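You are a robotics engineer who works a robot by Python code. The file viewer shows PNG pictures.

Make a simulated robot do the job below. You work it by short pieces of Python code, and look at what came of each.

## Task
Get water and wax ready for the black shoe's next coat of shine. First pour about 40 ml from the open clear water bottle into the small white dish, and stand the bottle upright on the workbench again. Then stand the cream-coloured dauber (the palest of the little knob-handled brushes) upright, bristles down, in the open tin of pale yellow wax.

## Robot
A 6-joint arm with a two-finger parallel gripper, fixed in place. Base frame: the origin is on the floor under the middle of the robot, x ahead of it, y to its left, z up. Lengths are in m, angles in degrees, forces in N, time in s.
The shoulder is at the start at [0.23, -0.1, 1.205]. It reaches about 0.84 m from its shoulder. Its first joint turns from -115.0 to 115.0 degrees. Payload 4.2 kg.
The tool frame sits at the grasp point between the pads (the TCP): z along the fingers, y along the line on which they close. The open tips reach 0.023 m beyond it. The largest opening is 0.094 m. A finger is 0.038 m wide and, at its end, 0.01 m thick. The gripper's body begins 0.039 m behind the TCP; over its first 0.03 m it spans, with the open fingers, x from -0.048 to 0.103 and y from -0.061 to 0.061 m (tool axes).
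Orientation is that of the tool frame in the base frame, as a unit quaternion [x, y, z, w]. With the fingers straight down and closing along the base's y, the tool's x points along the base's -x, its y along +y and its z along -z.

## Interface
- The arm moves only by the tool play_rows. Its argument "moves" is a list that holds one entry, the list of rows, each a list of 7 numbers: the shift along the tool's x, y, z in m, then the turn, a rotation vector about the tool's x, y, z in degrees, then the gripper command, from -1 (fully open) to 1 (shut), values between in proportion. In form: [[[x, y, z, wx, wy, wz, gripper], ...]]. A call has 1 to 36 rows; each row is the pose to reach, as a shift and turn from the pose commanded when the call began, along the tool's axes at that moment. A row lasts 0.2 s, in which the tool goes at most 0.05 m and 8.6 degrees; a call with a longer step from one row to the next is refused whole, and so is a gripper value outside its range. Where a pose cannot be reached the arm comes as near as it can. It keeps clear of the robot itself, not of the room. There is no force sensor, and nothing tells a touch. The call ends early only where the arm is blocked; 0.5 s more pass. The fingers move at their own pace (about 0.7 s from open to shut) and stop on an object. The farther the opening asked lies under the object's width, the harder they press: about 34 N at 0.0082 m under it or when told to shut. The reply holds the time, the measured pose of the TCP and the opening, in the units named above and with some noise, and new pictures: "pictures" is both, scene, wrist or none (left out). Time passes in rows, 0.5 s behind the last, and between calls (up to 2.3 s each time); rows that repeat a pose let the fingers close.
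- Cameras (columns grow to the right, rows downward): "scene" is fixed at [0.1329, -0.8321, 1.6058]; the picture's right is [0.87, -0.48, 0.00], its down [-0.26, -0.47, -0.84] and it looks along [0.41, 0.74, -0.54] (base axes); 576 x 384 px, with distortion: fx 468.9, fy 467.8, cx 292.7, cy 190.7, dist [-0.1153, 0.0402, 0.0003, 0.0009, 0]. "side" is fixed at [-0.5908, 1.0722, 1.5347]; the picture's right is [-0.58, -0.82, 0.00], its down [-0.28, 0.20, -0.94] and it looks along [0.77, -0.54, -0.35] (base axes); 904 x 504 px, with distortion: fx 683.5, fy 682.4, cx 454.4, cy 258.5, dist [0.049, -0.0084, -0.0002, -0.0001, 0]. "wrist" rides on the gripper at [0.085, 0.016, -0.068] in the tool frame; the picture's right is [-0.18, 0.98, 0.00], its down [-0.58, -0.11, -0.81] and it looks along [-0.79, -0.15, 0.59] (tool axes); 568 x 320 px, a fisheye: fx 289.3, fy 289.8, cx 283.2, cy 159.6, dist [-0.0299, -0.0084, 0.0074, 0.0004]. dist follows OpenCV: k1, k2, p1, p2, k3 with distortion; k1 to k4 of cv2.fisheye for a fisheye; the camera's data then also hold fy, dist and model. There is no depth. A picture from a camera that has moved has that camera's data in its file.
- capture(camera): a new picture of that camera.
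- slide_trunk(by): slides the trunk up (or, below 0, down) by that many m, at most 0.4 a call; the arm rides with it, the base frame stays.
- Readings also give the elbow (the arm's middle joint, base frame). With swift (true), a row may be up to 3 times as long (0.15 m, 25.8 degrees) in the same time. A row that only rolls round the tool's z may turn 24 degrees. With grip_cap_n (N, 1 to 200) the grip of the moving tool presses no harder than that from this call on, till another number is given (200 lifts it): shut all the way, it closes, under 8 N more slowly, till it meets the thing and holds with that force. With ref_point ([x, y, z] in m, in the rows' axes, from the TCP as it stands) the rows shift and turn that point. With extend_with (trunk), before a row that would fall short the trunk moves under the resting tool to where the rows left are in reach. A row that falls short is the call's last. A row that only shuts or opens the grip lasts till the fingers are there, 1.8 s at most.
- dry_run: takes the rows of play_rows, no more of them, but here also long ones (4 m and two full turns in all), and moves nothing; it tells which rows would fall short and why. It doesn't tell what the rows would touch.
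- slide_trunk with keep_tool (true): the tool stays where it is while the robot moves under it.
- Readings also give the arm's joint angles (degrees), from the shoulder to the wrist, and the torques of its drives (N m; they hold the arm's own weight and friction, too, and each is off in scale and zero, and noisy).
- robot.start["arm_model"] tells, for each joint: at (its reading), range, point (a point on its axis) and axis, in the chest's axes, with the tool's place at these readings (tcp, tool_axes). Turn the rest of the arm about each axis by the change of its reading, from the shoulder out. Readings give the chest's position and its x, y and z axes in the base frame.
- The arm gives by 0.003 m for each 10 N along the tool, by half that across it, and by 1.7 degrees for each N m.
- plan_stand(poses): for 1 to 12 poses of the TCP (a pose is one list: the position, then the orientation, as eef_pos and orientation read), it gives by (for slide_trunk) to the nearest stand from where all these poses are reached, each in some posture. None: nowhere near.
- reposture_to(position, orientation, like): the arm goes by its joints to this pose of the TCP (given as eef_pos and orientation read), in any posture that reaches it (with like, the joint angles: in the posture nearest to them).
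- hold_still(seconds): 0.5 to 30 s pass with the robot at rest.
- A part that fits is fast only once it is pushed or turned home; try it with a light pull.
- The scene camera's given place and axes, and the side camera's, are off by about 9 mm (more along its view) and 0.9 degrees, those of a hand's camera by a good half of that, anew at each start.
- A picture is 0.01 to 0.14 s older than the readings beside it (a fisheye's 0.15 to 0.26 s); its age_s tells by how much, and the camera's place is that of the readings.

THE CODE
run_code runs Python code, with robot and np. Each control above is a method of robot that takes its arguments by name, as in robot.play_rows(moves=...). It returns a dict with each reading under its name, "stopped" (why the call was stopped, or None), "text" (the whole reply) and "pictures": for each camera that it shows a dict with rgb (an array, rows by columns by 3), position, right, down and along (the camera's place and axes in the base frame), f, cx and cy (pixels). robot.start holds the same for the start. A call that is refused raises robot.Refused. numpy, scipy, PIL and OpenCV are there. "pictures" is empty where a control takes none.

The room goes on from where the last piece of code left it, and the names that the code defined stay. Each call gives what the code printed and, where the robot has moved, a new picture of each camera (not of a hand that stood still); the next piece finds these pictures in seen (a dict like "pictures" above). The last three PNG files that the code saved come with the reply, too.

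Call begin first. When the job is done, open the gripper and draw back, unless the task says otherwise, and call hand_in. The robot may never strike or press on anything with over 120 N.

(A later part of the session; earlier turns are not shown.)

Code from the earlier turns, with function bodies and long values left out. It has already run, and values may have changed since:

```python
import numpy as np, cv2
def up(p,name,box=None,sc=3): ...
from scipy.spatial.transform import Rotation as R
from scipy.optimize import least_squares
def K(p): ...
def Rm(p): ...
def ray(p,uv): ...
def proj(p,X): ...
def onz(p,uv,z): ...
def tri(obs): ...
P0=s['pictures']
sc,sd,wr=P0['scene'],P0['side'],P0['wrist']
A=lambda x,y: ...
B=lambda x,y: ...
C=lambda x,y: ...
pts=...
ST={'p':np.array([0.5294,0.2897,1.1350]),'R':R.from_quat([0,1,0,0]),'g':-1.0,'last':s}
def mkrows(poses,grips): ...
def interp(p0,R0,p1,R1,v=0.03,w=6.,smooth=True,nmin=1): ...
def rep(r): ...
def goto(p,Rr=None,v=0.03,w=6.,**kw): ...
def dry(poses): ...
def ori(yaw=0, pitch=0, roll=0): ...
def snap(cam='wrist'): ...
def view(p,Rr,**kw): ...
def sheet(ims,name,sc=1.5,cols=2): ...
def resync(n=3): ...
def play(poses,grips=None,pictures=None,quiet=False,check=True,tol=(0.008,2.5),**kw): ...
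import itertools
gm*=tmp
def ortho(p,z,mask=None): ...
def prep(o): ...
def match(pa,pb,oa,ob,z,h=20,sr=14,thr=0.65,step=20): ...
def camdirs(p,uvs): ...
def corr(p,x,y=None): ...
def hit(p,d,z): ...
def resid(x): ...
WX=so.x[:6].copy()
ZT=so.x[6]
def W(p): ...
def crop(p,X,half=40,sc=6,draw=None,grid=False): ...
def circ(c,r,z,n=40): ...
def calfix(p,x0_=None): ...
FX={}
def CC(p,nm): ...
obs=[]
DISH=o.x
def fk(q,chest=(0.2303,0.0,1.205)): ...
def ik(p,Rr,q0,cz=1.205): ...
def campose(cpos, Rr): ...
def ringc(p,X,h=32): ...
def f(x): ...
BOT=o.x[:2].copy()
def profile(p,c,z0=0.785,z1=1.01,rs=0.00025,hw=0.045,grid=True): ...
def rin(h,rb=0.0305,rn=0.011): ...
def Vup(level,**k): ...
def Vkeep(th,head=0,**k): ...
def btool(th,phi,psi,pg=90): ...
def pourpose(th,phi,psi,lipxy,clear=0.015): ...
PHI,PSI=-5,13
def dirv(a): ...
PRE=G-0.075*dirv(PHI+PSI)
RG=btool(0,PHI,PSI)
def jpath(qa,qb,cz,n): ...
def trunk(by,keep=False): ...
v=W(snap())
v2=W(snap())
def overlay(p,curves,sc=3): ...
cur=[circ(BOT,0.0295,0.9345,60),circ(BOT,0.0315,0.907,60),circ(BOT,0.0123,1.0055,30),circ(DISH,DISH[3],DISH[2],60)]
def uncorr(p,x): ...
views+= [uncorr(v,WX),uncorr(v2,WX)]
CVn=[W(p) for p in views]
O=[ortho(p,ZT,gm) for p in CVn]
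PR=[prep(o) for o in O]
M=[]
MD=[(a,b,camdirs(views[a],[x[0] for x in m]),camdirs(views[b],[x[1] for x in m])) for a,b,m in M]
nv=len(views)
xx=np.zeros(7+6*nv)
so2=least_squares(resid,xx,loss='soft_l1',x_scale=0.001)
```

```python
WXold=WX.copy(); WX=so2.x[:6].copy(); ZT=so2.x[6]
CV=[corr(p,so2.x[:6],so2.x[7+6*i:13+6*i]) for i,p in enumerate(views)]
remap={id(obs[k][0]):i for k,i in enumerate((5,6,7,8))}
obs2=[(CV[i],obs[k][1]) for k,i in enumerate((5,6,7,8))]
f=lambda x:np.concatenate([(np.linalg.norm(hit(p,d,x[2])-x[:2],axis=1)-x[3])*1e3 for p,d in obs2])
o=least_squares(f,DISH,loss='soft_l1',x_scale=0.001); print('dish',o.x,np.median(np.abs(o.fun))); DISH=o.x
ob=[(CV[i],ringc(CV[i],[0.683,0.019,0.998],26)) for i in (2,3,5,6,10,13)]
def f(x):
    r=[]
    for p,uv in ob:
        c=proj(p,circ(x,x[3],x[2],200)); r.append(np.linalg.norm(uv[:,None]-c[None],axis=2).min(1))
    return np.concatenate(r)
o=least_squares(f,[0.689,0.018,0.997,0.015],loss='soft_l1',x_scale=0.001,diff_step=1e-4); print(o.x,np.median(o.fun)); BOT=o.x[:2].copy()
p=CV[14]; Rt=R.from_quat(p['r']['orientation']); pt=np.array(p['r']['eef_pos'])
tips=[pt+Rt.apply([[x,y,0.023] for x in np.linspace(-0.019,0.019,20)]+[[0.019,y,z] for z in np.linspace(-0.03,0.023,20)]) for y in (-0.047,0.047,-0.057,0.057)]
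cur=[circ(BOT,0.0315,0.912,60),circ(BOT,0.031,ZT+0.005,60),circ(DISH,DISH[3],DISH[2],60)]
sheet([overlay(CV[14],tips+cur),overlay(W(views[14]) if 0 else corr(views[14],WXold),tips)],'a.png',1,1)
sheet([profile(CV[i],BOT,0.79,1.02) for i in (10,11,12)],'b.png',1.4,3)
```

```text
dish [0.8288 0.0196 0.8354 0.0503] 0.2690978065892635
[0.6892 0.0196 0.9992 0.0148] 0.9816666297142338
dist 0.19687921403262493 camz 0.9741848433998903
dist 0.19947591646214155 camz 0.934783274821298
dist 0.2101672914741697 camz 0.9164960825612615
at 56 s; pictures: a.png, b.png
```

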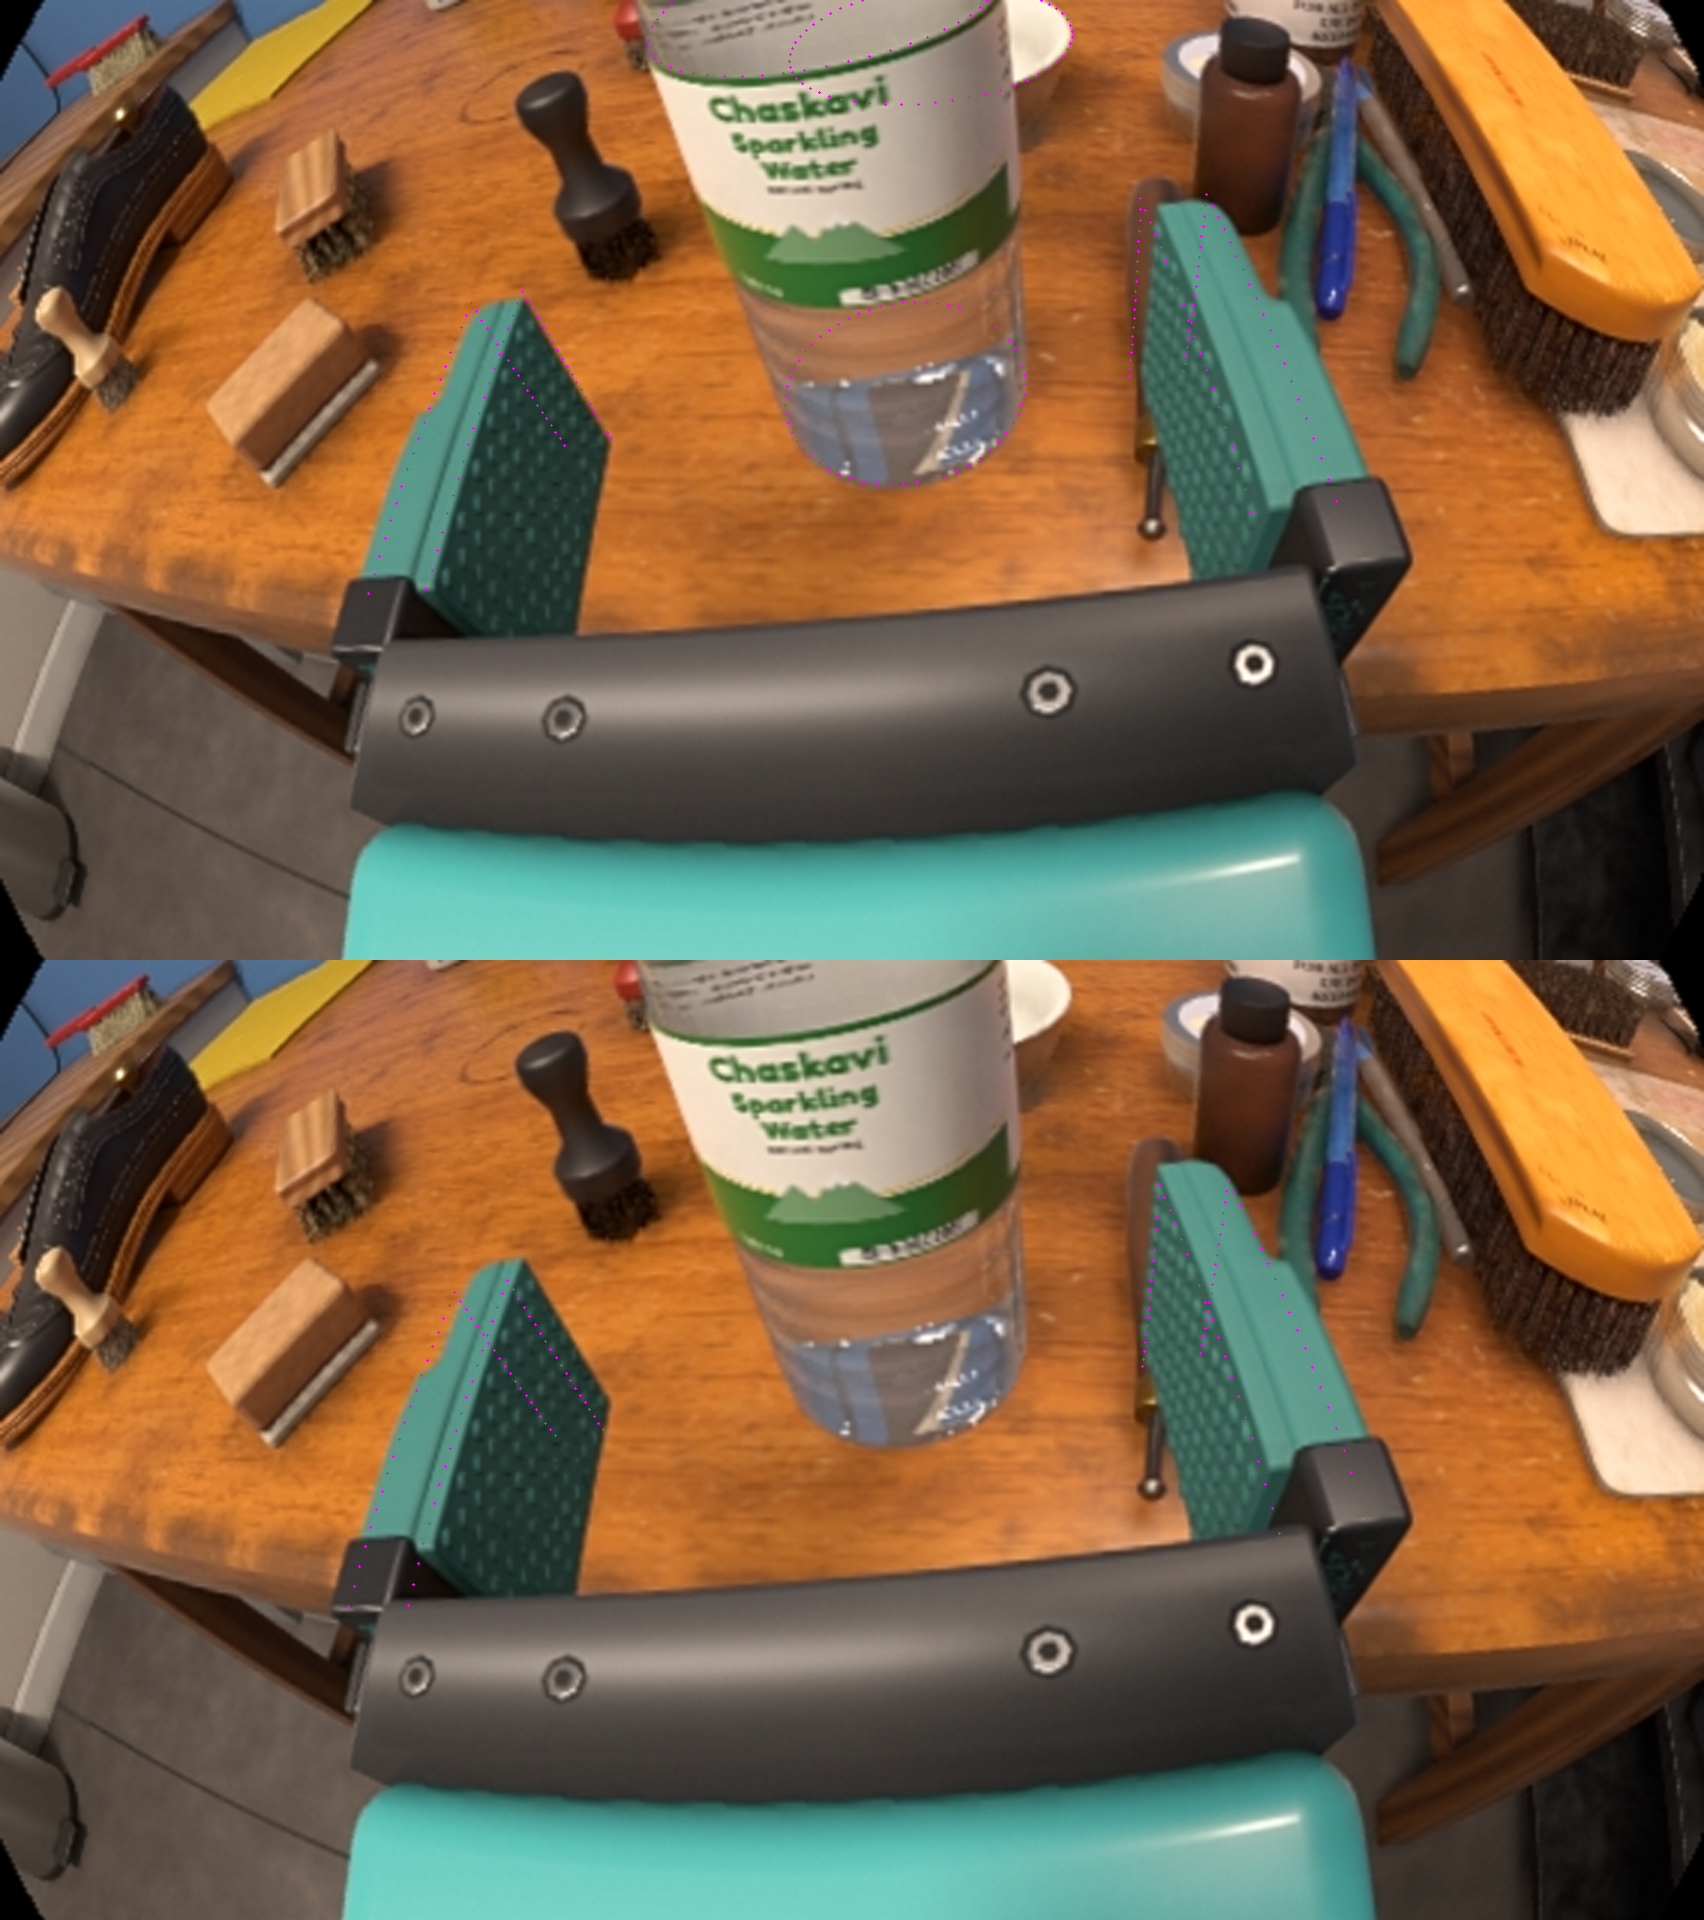

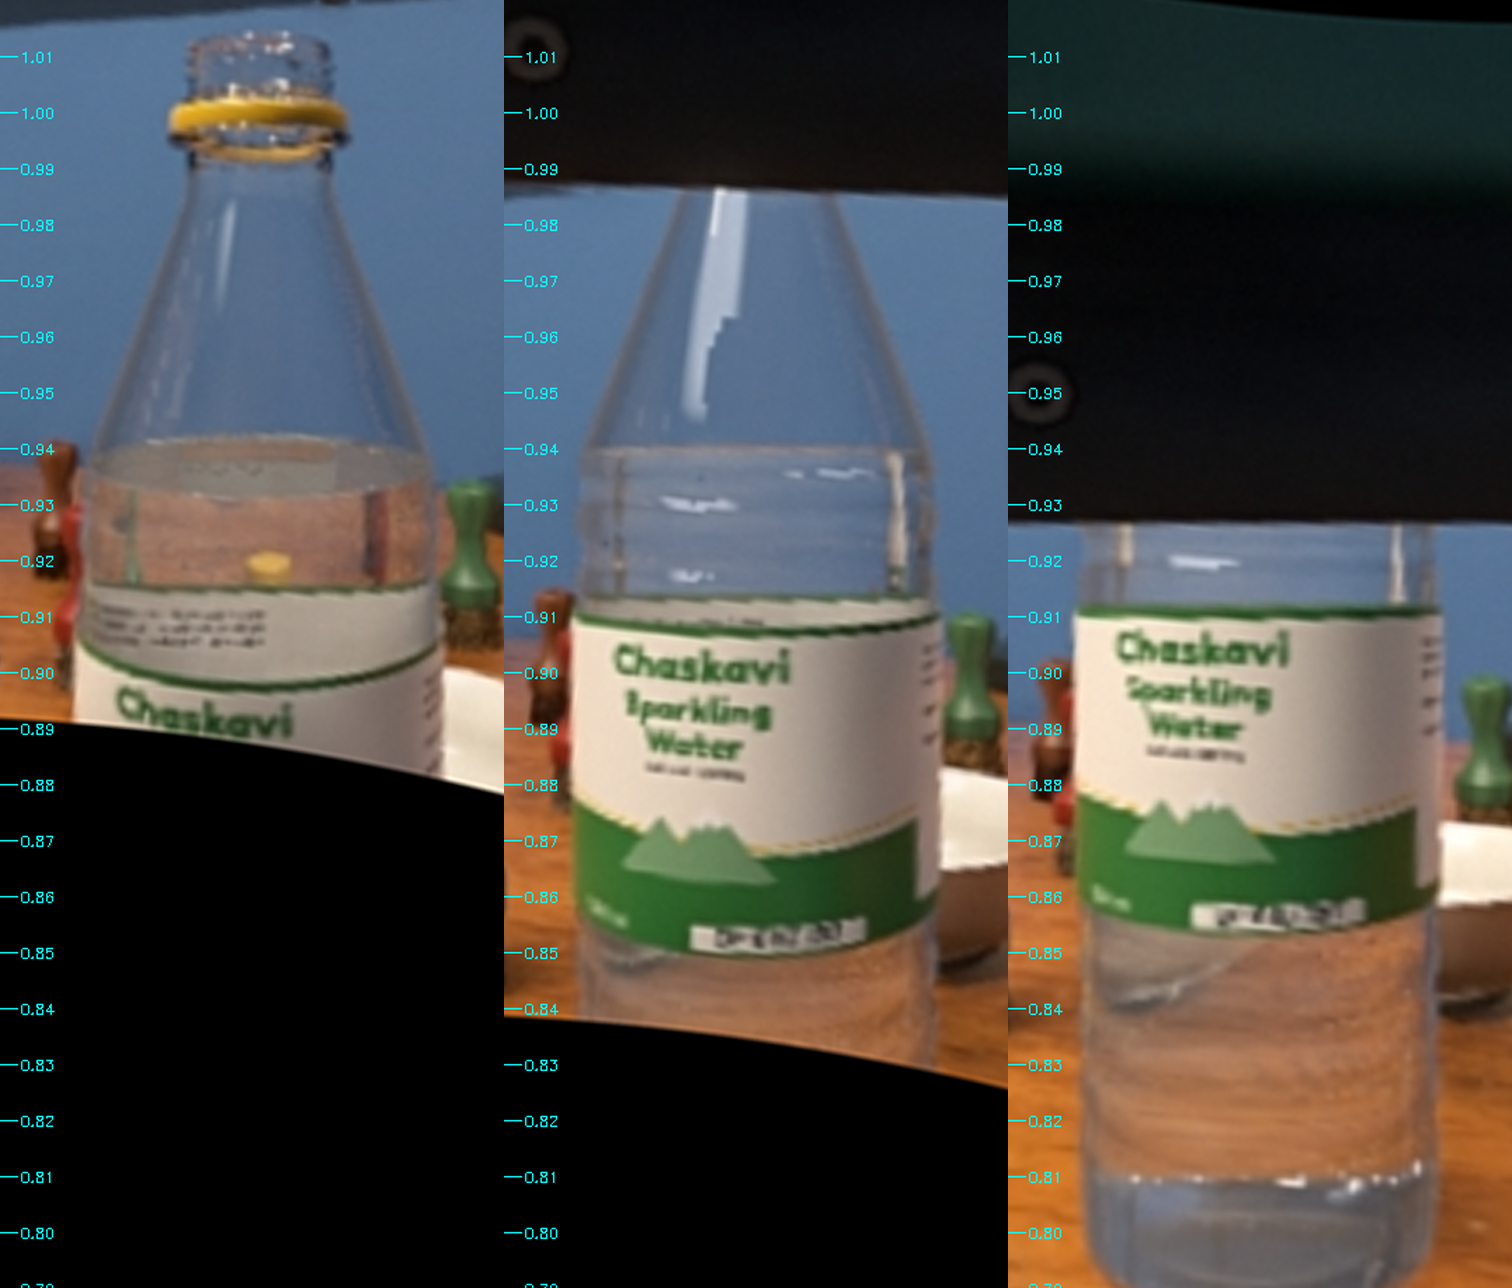

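```python
O=[ortho(p,ZT,gm) for p in CV]; PR=[prep(o) for o in O]
for nm in ('scene','side'):
    Xs,uvs=calfix(P0[nm]); 
    f=lambda x:np.r_[(proj(corr(P0[nm],x),Xs)-uvs).ravel()/0.4,x[:3]/0.008,x[3:]/0.012]
    o=least_squares(f,np.zeros(6),loss='cauchy',x_scale=0.001); print(nm,len(Xs),o.x,np.median(np.abs(o.fun))*0.4); FX[nm]=o.x
scc,sdc=CC(sc,'scene'),CC(sd,'side')
rep_={id(sc):scc,id(sd):sdc,id(wr):CV[0]}
for k,v_ in pts.items(): print(k,*tri([(rep_[id(p)],uv) for p,uv in v_]))
def meas(n=4):
    ps=[];qs=[];ts=[]
    for i in range(n):
        r=robot.hold_still(seconds=0.5); ps.append(r['eef_pos']); qs.append(r['orientation']); ts.append(r['joint torques'])
    ST['last']=r; return np.mean(ps,0),R.from_quat(qs).mean(),np.mean(ts,0)
HG=0.080; OFF=0.004
G=np.r_[BOT,ZT+HG]-OFF*dirv(PHI+PSI)
goto(G-0.03*dirv(PHI+PSI),RG,v=0.015)
print(meas()[0]-ST['p'])
# reference pictures of the empty dish
def avg(cam,n=6):
    ims=[]
    for i in range(n):
        p=snap(cam); ims.append(p['rgb'].astype(np.float32))
    print(cam,'frame diff',np.abs(ims[0]-ims[-1]).mean())
    p=CC(p,cam); p['f32']=np.mean(ims,0); p['rgb']=np.clip(p['f32']+.5,0,255).astype(np.uint8); return p
E_sc=avg('scene'); E_sd=avg('side')
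```

```text
scene 392 [ 0.0044  0.0069  0.0042  0.0042 -0.0005  0.0136] 0.06679733221729123
side 56 [-0.0236  0.0216 -0.0037  0.0112  0.0098  0.0201] 2.6962712796521373
cream top [0.7136 0.4376 0.8643] [0.0059, 0.0059]
cream base [0.7146 0.439  0.7938] [0.0064, 0.0074, 0.0021]
red top [0.912  0.1641 0.8647] [0.0058, 0.0104, 0.0047]
green top [1.0059 0.0188 0.8645] [0.0075, 0.0122, 0.0049]
brown top [1.0457 0.2479 0.8652] [0.0052, 0.0084, 0.0037]
black top [0.7777 0.1072 0.8399] [0.0039, 0.0039]
cap [1.0739 0.1478 0.8073] [0.007, 0.0103, 0.0035]
dish [0.8271 0.0204 0.8242] [0.01, 0.01]
tin [ 0.6811 -0.2345  0.8149] [0.0107, 0.0155, 0.007]
bottle mouth [0.6871 0.0202 1.0009] [0.0095, 0.0117, 0.0023]
bottle base [0.6885 0.0228 0.7885] [0.0093, 0.0093]
t 57.4 pos [0.6583, 0.0157, 0.8815] err mm [2.8 0.8 1.7] deg [-0.17  0.07  0.11] gap 0.094 q [-26.7, -1.4, 0.0, 136.9, 25.3, -42.6, -162.4] elbow [0.2541, -0.0899, 1.0704]
[0.0027 0.0009 0.0016]
scene frame diff 0.80099976
side frame diff 0.82705903
at 59 s; pictures: scene, wrist, side
```

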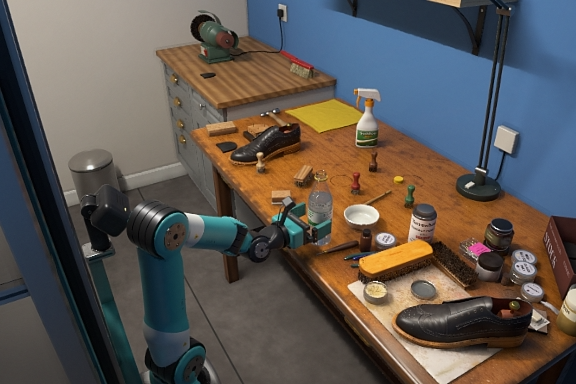

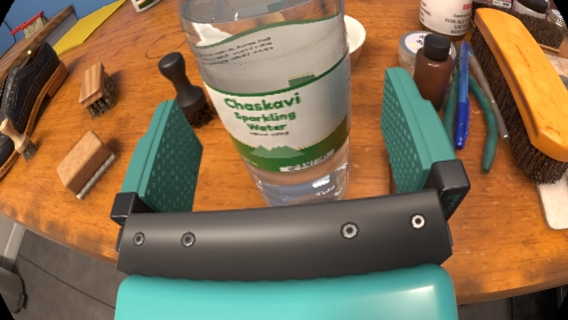

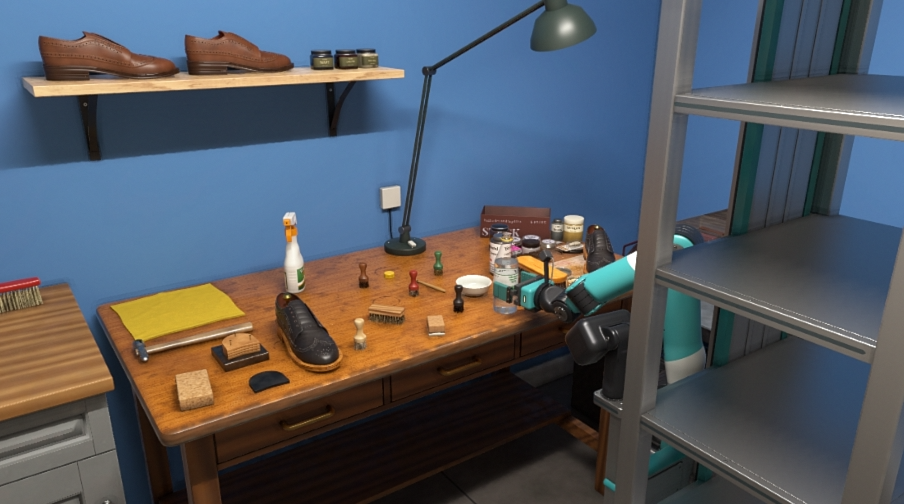

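```python
x_=np.array([-0.0052,0.001-0.0066,-0.0045-0.0024,0.0067,-0.0031,-0.0012])
Xs,uvs=calfix(P0['side'],x_); nm='side'
f=lambda x:np.r_[(proj(corr(P0[nm],x),Xs)-uvs).ravel()/0.4,x[:3]/0.008,x[3:]/0.012]
o=least_squares(f,x_,loss='cauchy',x_scale=0.001); print(nm,len(Xs),o.x,np.median(np.abs(o.fun))*0.4); FX[nm]=o.x
sdc=CC(sd,'side'); rep_[id(sd)]=sdc
for k in ('position','right','down','along'): E_sd[k]=sdc[k]
for k,v_ in pts.items(): print(k,*tri([(rep_[id(p)],uv) for p,uv in v_]))
pm,Rm_,_=meas(2); ST['p']=pm
goto(G,RG,v=0.01)
pm,Rm_,tq0=meas(4); print(pm-G,tq0)
v=W(snap())
cur=[circ(BOT,0.0325,0.912,90),circ(BOT,0.031,0.939,90)]
sheet([overlay(v,cur)],'a.png',1,1)
```

```text
side 458 [-0.0043 -0.0054 -0.0122  0.0069 -0.004  -0.002 ] 0.059672989322479
cream top [0.7149 0.4343 0.8725] [0.0007, 0.0007]
cream base [0.7133 0.4359 0.8016] [0.0016, 0.0001, 0.0016]
red top [0.9134 0.1649 0.8708] [0.0004, 0.0014, 0.0011]
green top [1.0088 0.0206 0.8703] [0.0009, 0.0019, 0.0026]
brown top [1.0492 0.2499 0.869 ] [0.0004, 0.0024, 0.0023]
black top [0.749  0.1281 0.8743] [0.0002, 0.0002]
cap [1.077  0.1496 0.8116] [0.0014, 0.001, 0.0024]
dish [0.8298 0.019  0.8354] [0.0, 0.0]
tin [ 0.6825 -0.2341  0.826 ] [0.0022, 0.001, 0.003]
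bottle mouth [0.6887 0.0207 1.0094] [0.0019, 0.0042, 0.0057]
bottle base [0.69   0.0181 0.8022] [0.0003, 0.0003]
t 61.9 pos [0.6844, 0.0192, 0.8786] err mm [-0.8  0.1 -1.2] deg [-0.09  0.08  0.03] gap 0.094 q [-24.0, 2.7, 0.0, 132.5, 21.7, -43.0, -164.9] elbow [0.2781, -0.0788, 1.0693]
[-0.0008  0.     -0.0013] [-1.31   -8.0375  1.715  -9.9175  0.935  -1.11   -0.045 ]
at 64 s; pictures: scene, wrist, side, a.png
```

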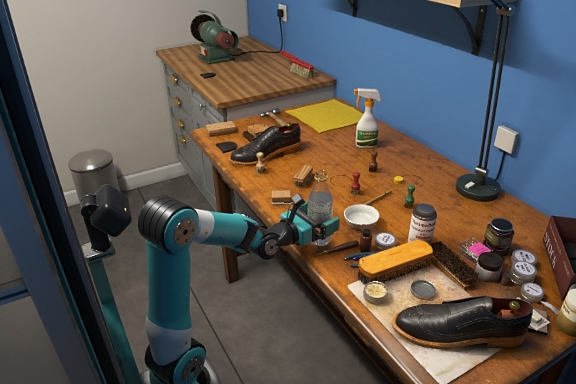

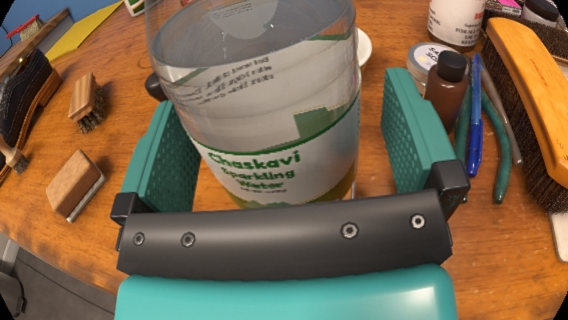

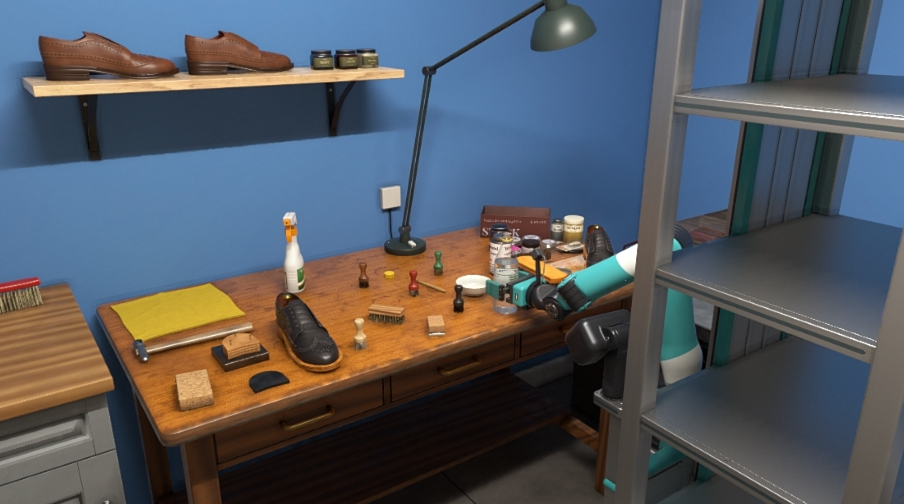

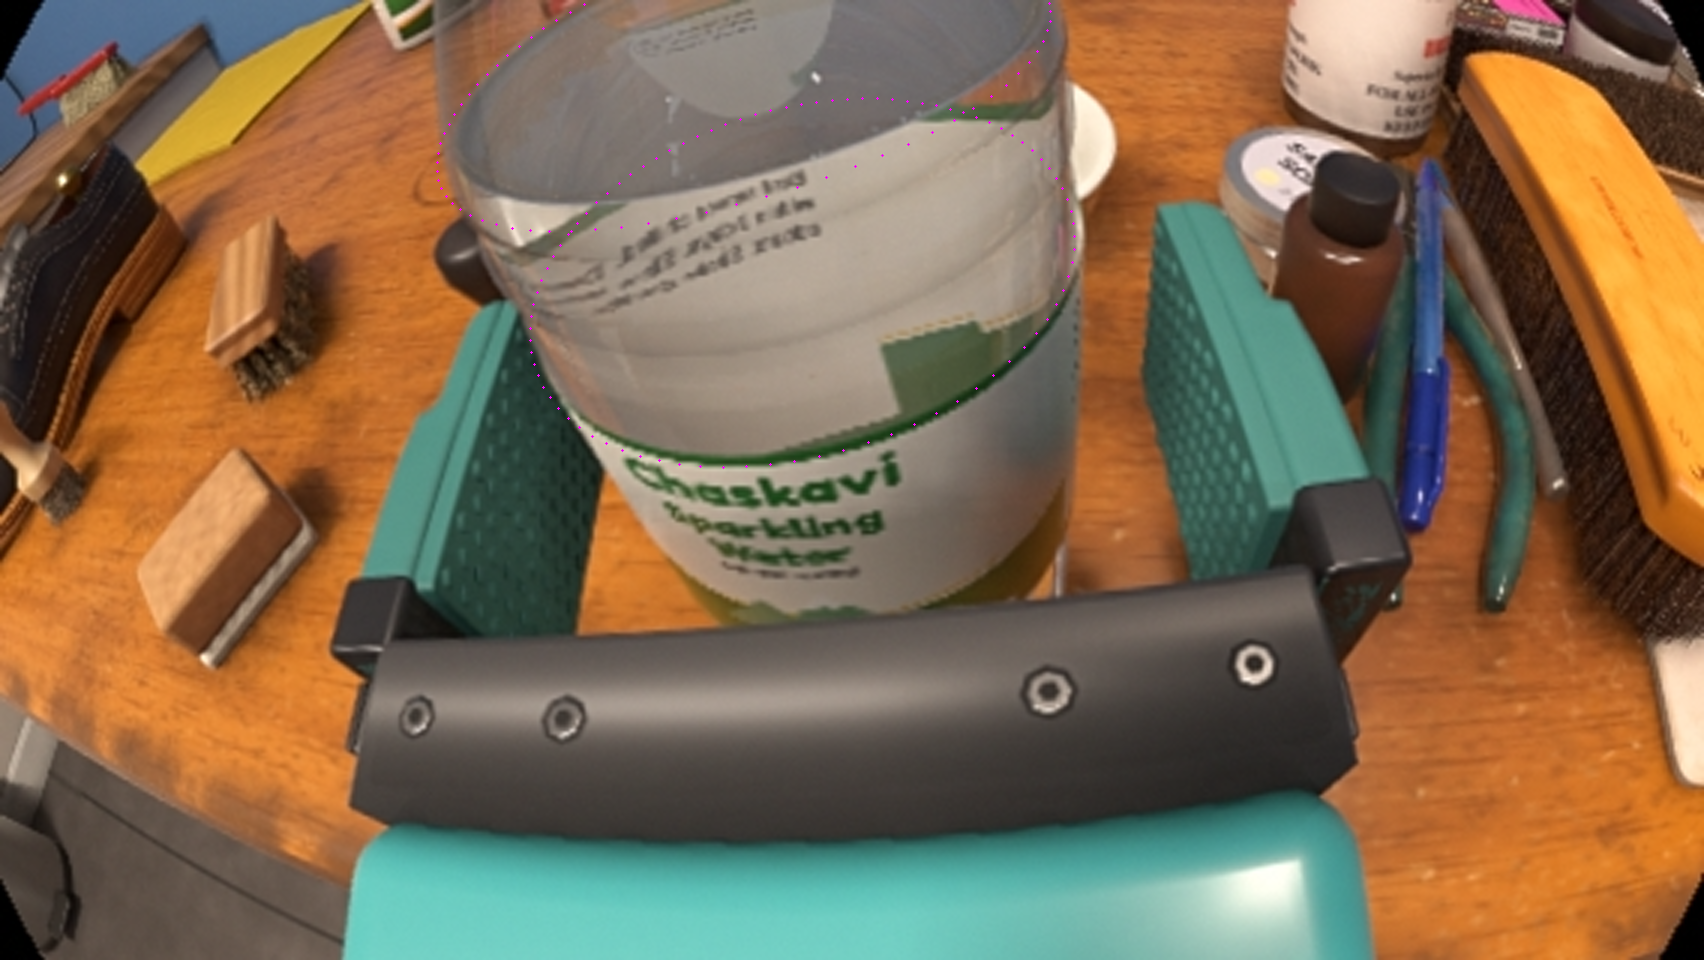

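```python
def grip(g,n=4,**kw): return play([(ST['p'],ST['R'])]*n,[g]*n,check=False,**kw)
def gcmd(gap): return 1-2*gap/0.094
grip(gcmd(0.074),3,grip_cap_n=18)
grip(1.0,6,grip_cap_n=18)
pg,Rg,tq=meas(4); print(pg,tq,ST['last']['finger_gap'])
H0=avg('wrist',3)
sheet([overlay(H0,[])],'a.png',1,1)
```

```text
t 65.2 pos [0.6845, 0.019, 0.8783] err mm [-0.7 -0.1 -1.5] deg [-0.25  0.14  0.36] gap 0.0738 q [-24.0, 2.7, 0.0, 132.5, 21.7, -43.1, -164.9] elbow [0.2786, -0.0802, 1.068]
t 67.2 pos [0.6845, 0.0189, 0.8782] err mm [-0.7 -0.2 -1.6] deg [-0.09  0.16  0.36] gap 0.061 q [-23.9, 2.7, 0.0, 132.5, 21.6, -43.1, -164.9] elbow [0.2786, -0.0802, 1.068]
[0.6845 0.0189 0.8782] [-1.205  -7.85    1.73   -9.57    0.9025 -1.0175 -0.045 ] 0.061
wrist frame diff 6.128512
at 69 s; pictures: scene, wrist, side, a.png
```

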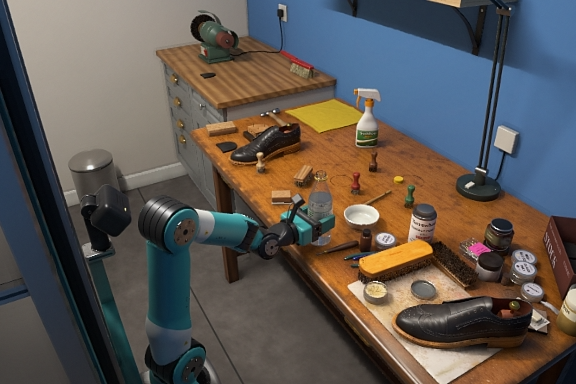

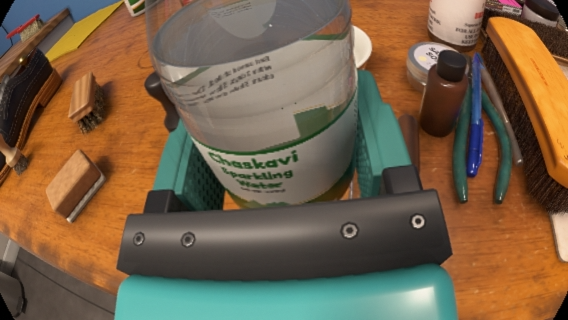

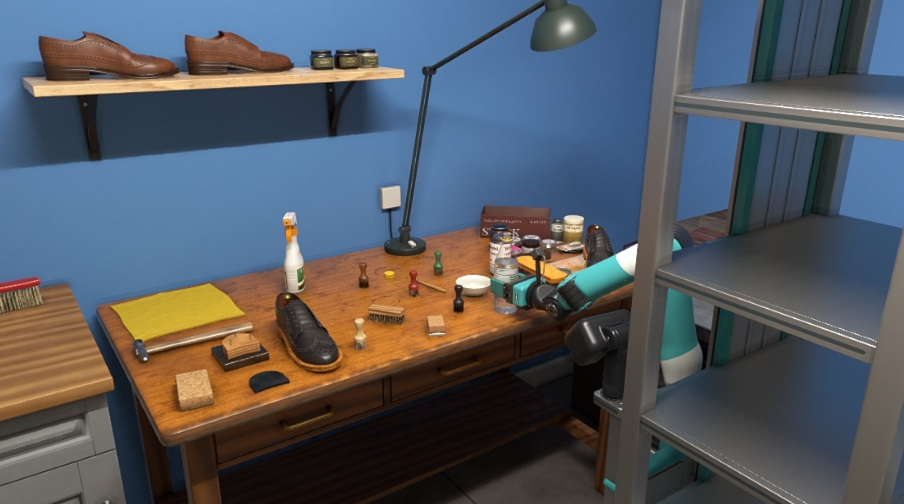

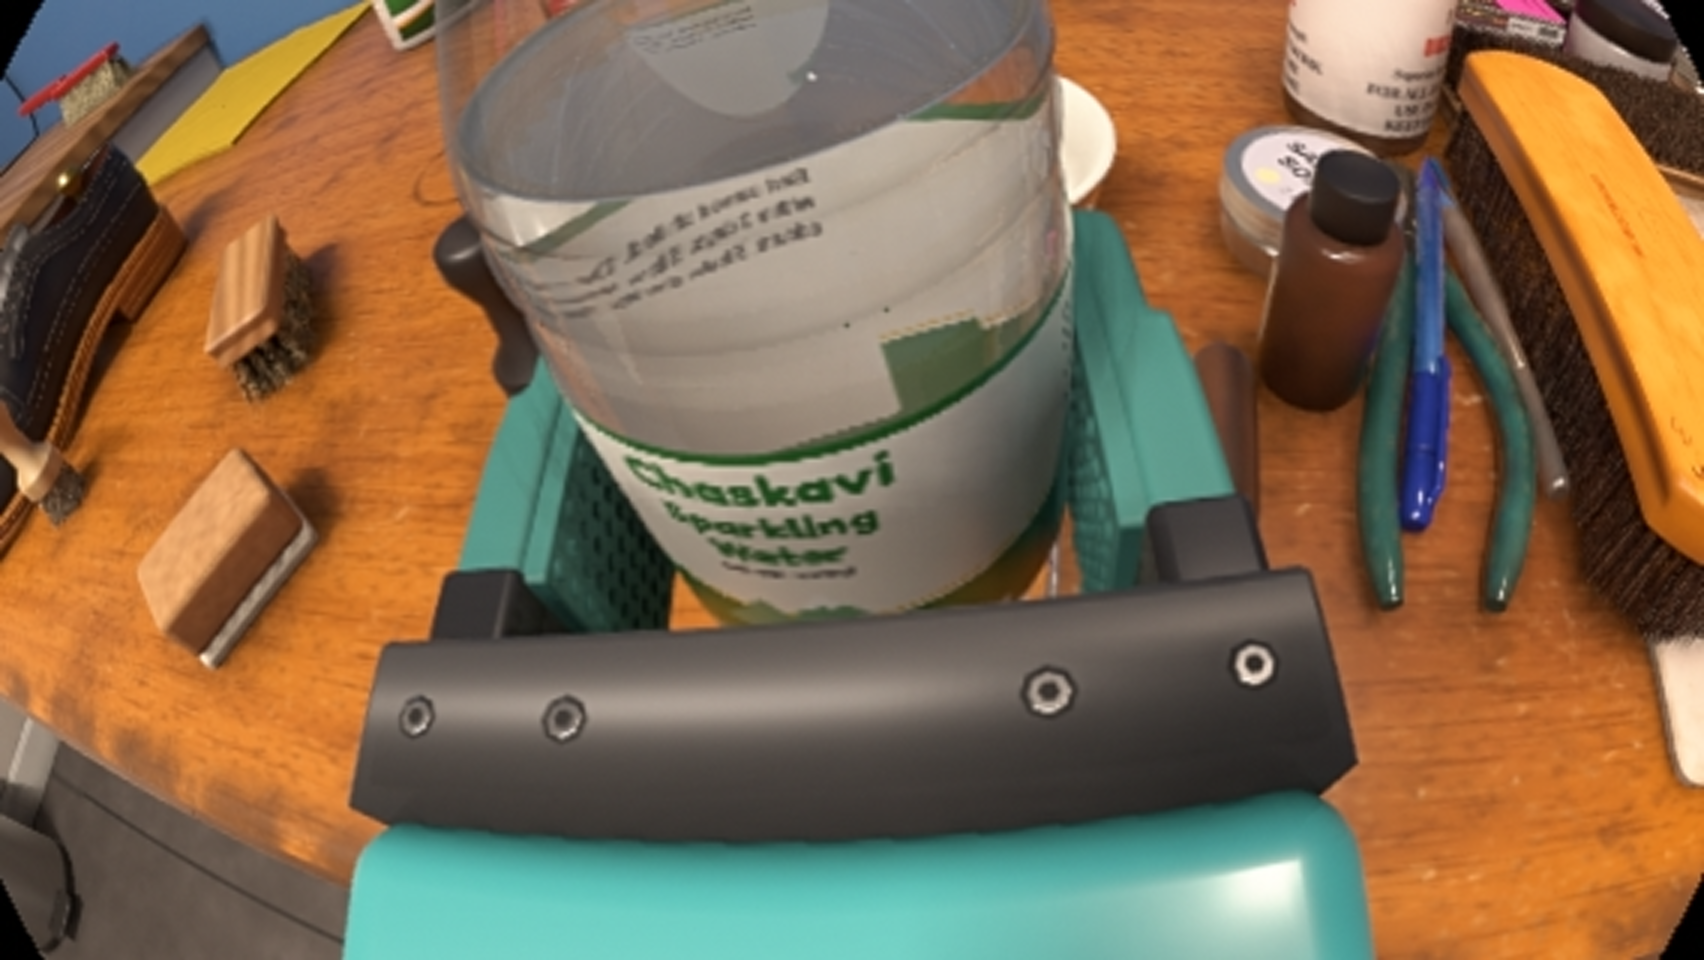

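```python
# bottle in the tool frame
base_t=Rg.inv().apply(np.r_[BOT,ZT]-pg); base_t[1]=0; ax_t=Rg.inv().apply([0,0,1.]); print(base_t,ax_t)
GCMD=(ST['p'].copy(),ST['R'])
goto(G+[0,0,0.03],RG,v=0.008)
p_,R_,tq1=meas(4); print(p_-ST['p'],np.degrees((R_*RG.inv()).as_rotvec()),tq1,ST['last']['finger_gap'])
H1=avg('wrist',3)
def shift(a,b,box):
    x0_,y0_,x1_,y1_=box
    A_=a['f32' if 'f32' in a else 'rgb'].astype(np.float32).mean(2); B_=b['f32' if 'f32' in b else 'rgb'].astype(np.float32).mean(2)
    c=cv2.matchTemplate(B_[y0_-12:y1_+12,x0_-12:x1_+12],A_[y0_:y1_,x0_:x1_],cv2.TM_CCOEFF_NORMED); i,j=np.unravel_index(c.argmax(),c.shape)
    if min(i,j)==0 or max(i,j)==24: return j-12,i-12,c.max()
    return round(j-12+0.5*(c[i,j-1]-c[i,j+1])/(c[i,j-1]-2*c[i,j]+c[i,j+1]),2),round(i-12+0.5*(c[i-1,j]-c[i+1,j])/(c[i-1,j]-2*c[i,j]+c[i+1,j]),2),round(float(c.max()),2)
def slip(b): print('slip',shift(H0,b,(212,155,300,170)),shift(H0,b,(235,178,290,196)))
slip(H1)
sheet([overlay(H1,[])],'a.png',1,1)
```

```text
[-0.0784  0.      0.0049] [ 1.      0.001  -0.0011]
t 70.8 pos [0.6834, 0.0202, 0.9106] err mm [-1.8  1.1  0.8] deg [-0.09  0.08  0.19] gap 0.061 q [-23.5, -0.9, 0.0, 129.4, 19.1, -36.8, -168.3] elbow [0.2577, -0.087, 1.0677]
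[-0.0017  0.0012  0.0004] [-0.0964  0.2166  0.3112] [ -1.2775  -9.2025   1.8125 -13.13     1.035   -1.97    -0.04  ] 0.061
wrist frame diff 7.9604883
slip (np.float64(-0.0), np.float64(0.02), 1.0) (np.float64(0.0), np.float64(0.01), 1.0)
at 73 s; pictures: scene, wrist, side, a.png
```

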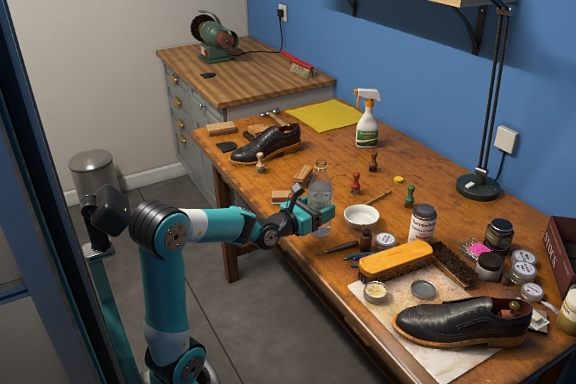

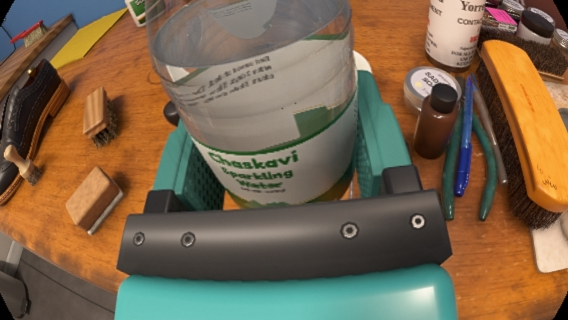

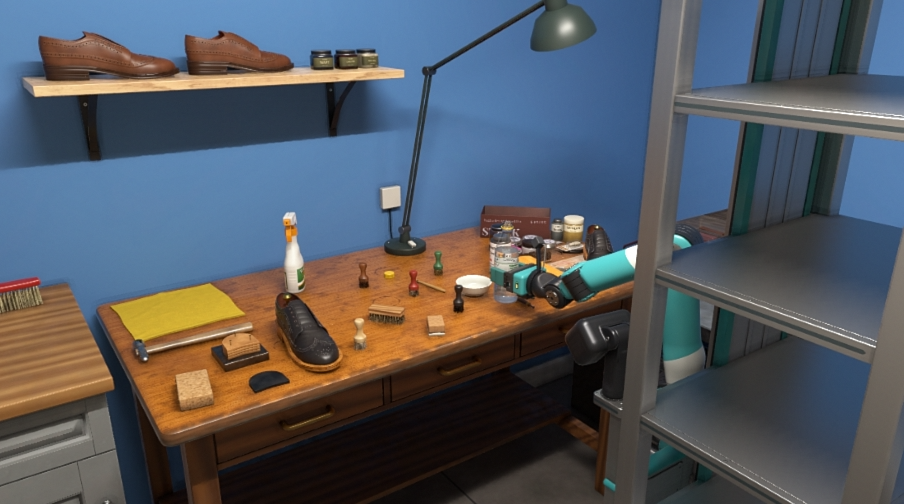

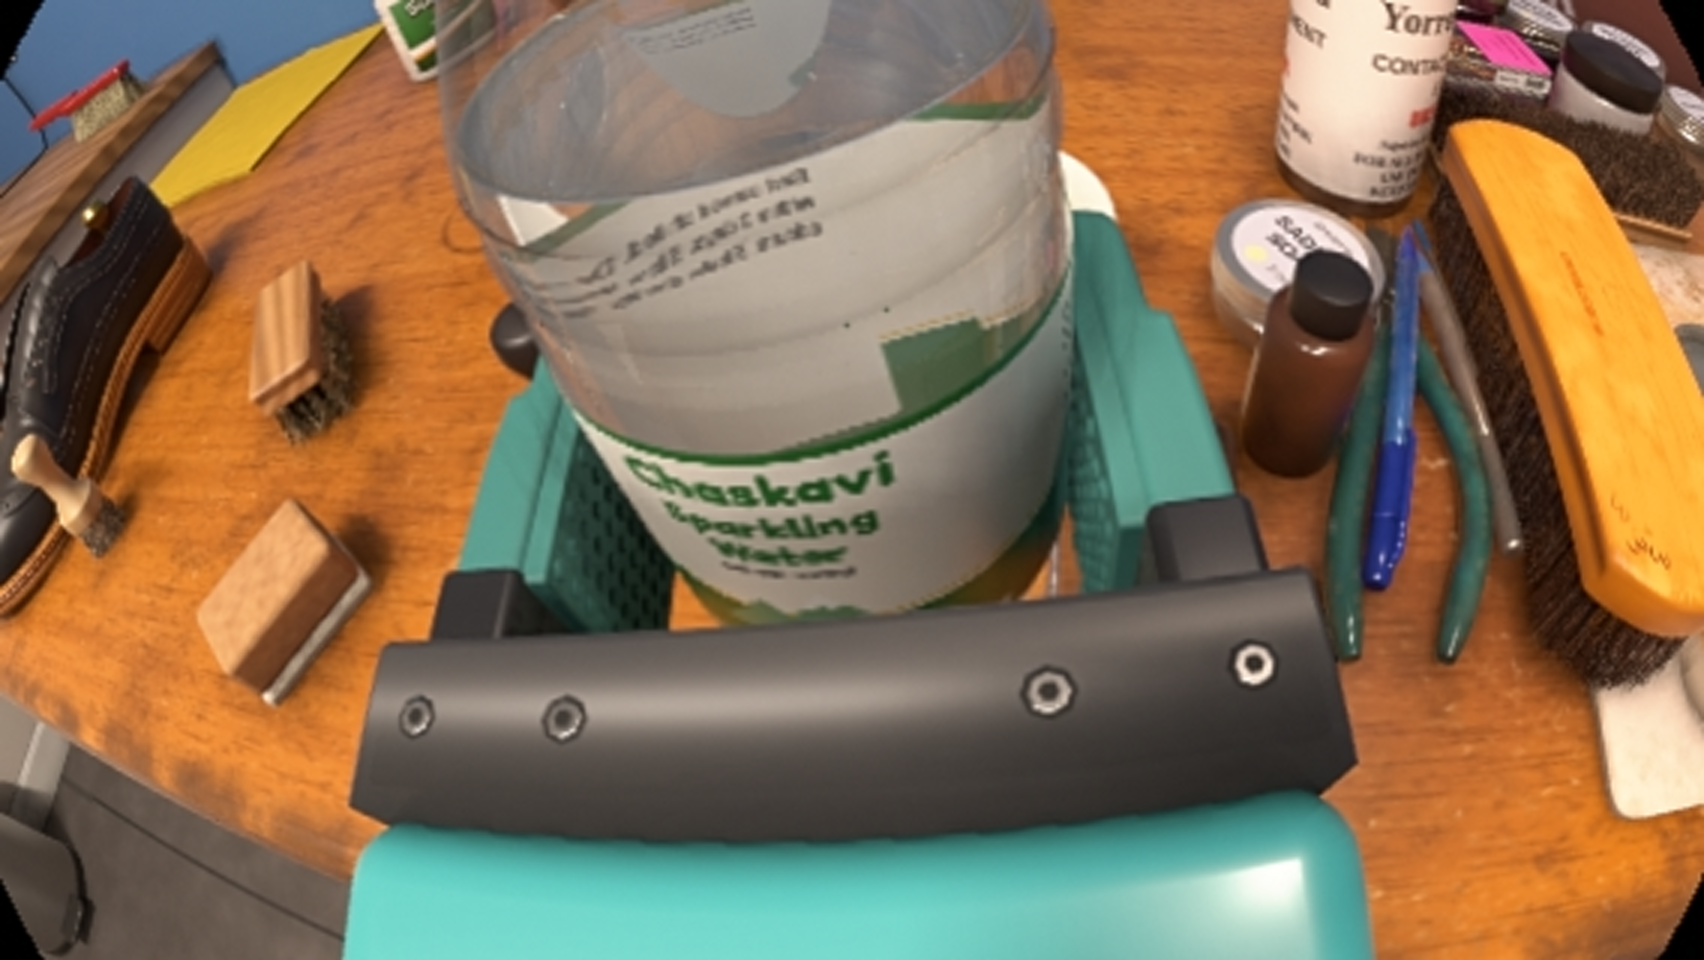

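```python
HB=1.0115-ZT; RB=0.032; RN=0.0125
def rin(h,rb=0.0312,rn=0.0112): return np.interp(h,[0,0.002,0.008,0.934-ZT,0.941-ZT,0.990-ZT,HB],[0,0.025,rb,rb,rb-0.001,rn+0.0005,rn])
hs=np.arange(0.00025,HB,0.0005)
V0=Vup(0.939-ZT); print(V0,Vup(HB))
print([(th,round(V0-Vkeep(th),1)) for th in range(70,82)])
LIP=np.array([0.822,0.020])
def ppose(th,clear=0.012):
    Rr=btool(th,PHI,PSI); t=np.radians(th); d=dirv(PHI)
    ax=d*np.sin(t)+np.array([0,0,np.cos(t)]); lo=d*np.cos(t)-np.array([0,0,np.sin(t)])
    cl=np.interp(th,[0,50,70],[0.03,0.02,clear])
    zl=ZT+cl+HB*np.cos(t)+(RB-RN)*np.sin(t)
    if th>=50: base=np.r_[LIP,zl]-RN*lo-HB*ax; return base-Rr.apply(base_t),Rr
    p50=ppose(50)[0]; p=(G+[0,0,0.03])+(p50-G-[0,0,0.03])*th/50
    low=(p+Rr.apply(base_t)+RB*lo)[2]
    p[2]+=max(0,ZT+0.02-low); return p,Rr
def sweep(a,b,rate=2.5):
    n=max(2,int(np.ceil(1.5*abs(b-a)/rate))); return [ppose(a+(b-a)*(3*t*t-2*t**3)) for t in np.arange(1,n+1)/n]
def state(n=3):
    p_,R_,tq=meas(n); ax=R_.apply(ax_t); th=np.degrees(np.arccos(ax[2])); lo=np.array([0,0,-1.])+ax*ax[2]; lo/=np.linalg.norm(lo)
    base=p_+R_.apply(base_t); print('tilt %.2f'%th,'lip',base+HB*ax+RN*lo,'low',(base+RB*lo)[2].round(4),'model out %.1f'%(V0-Vkeep(th)),'tq',tq); return th,base,ax
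for t in (0,20,40,50,60,70,80): print(t,ppose(t)[0])
print(dry([ppose(t) for t in range(5,86,5)]))
play(sweep(0,55)); TH=55
state()
def look(name='a.png'):
    a,b,c=avg('scene',4),avg('side',4),avg('wrist',1); slip(c)
    X=[0.80,0.02,0.86]
    sheet([crop(a,X,45,8),crop(b,X,45,8),cv2.resize(c['rgb'],(720,406))],name,1,3); return a,b,c
LK={55:look()}
```

```text
417.07605651689295 503.5985444815255
[(70, np.float64(-44.4)), (71, np.float64(-38.9)), (72, np.float64(-32.7)), (73, np.float64(-25.7)), (74, np.float64(-17.7)), (75, np.float64(-8.5)), (76, np.float64(2.0)), (77, np.float64(14.4)), (78, np.float64(28.8)), (79, np.float64(45.8)), (80, np.float64(64.7)), (81, np.float64(85.1))]
0 [0.6852 0.0191 0.9098]
20 [0.6948 0.023  0.906 ]
40 [0.7044 0.0268 0.9035]
50 [0.7091 0.0288 0.8983]
60 [0.6983 0.0297 0.8868]
70 [0.6912 0.0303 0.8731]
80 [0.6881 0.0306 0.8616]
every row is in reach
t 79.5 pos [0.7018, 0.0307, 0.8911] err mm [-1.5  1.4 -1.8] deg [-0.57  0.01  0.34] gap 0.061 q [-14.9, 5.8, 0.0, 96.7, -1.3, 40.5, -163.5] elbow [0.2995, -0.0778, 1.0646]
tilt 54.91 lip [0.8206 0.0227 0.9537] low 0.816 model out -79.2 tq [ -1.3367 -12.02     1.6033 -14.0133   0.09    -1.1567  -0.0333]
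scene frame diff 0.80157095
side frame diff 0.8265506
wrist frame diff 0.0
slip (np.float64(0.09), np.float64(-0.14), 0.88) (np.float64(-0.27), np.float64(-0.04), 0.5)
at 81 s; pictures: scene, wrist, side
```

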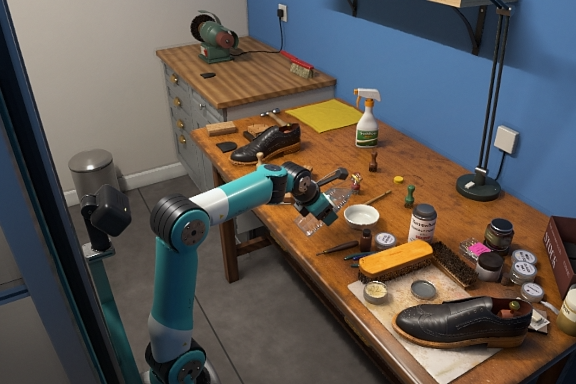

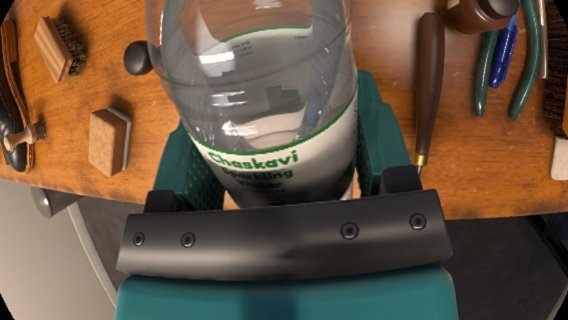

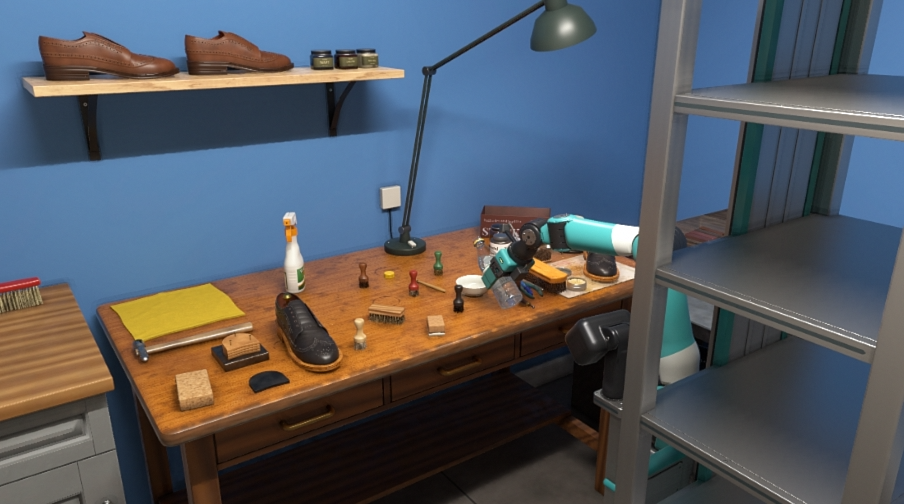

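```python
def avg(cam,n=4):
    ims=[]
    for i in range(n):
        p=snap(cam); ims.append(p['rgb'].astype(np.float32))
    p=CC(p,cam); p['f32']=np.mean(ims,0); p['rgb']=np.clip(p['f32']+.5,0,255).astype(np.uint8); return p
def look(name='a.png',draw=None):
    a,b,c=avg('scene',4),avg('side',4),avg('wrist',1); slip(c)
    X=[0.80,0.02,0.86]
    sheet([crop(a,X,40,11,draw=draw),crop(b,X,40,11,draw=draw)],name,1,2); return a,b,c
LIP=np.array([0.823,0.018])
play(sweep(55,68,1.5)); TH=68
th,base,ax=state()
def ring3(c,ax,r,n=24):
    u=np.cross(ax,[0,0,1.]); u/=np.linalg.norm(u); w=np.cross(ax,u); a=np.linspace(0,2*np.pi,n,endpoint=False)
    return c+r*(np.cos(a)[:,None]*u+np.sin(a)[:,None]*w)
LK[68]=look(draw=[ring3(base+ax*HB,ax,RN),ring3(base+ax*(0.9992-ZT),ax,0.015),circ(DISH,DISH[3],DISH[2])])
```

```text
t 84.1 pos [0.692, 0.0287, 0.8758] err mm [-1.3  0.5 -0.2] deg [-0.02  0.24  0.25] gap 0.061 q [-11.5, 9.9, 0.0, 91.3, -11.1, 54.0, -156.1] elbow [0.3242, -0.0807, 1.0589]
tilt 68.17 lip [0.822  0.0191 0.9094] low 0.8126 model out -52.9 tq [ -1.3833 -12.9467   1.7367 -13.43    -0.02    -0.7767  -0.03  ]
slip (np.float64(-0.12), np.float64(-0.04), 0.7) (np.float64(0.16), np.float64(-0.01), 0.59)
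at 86 s; pictures: scene, wrist, side, a.png
```

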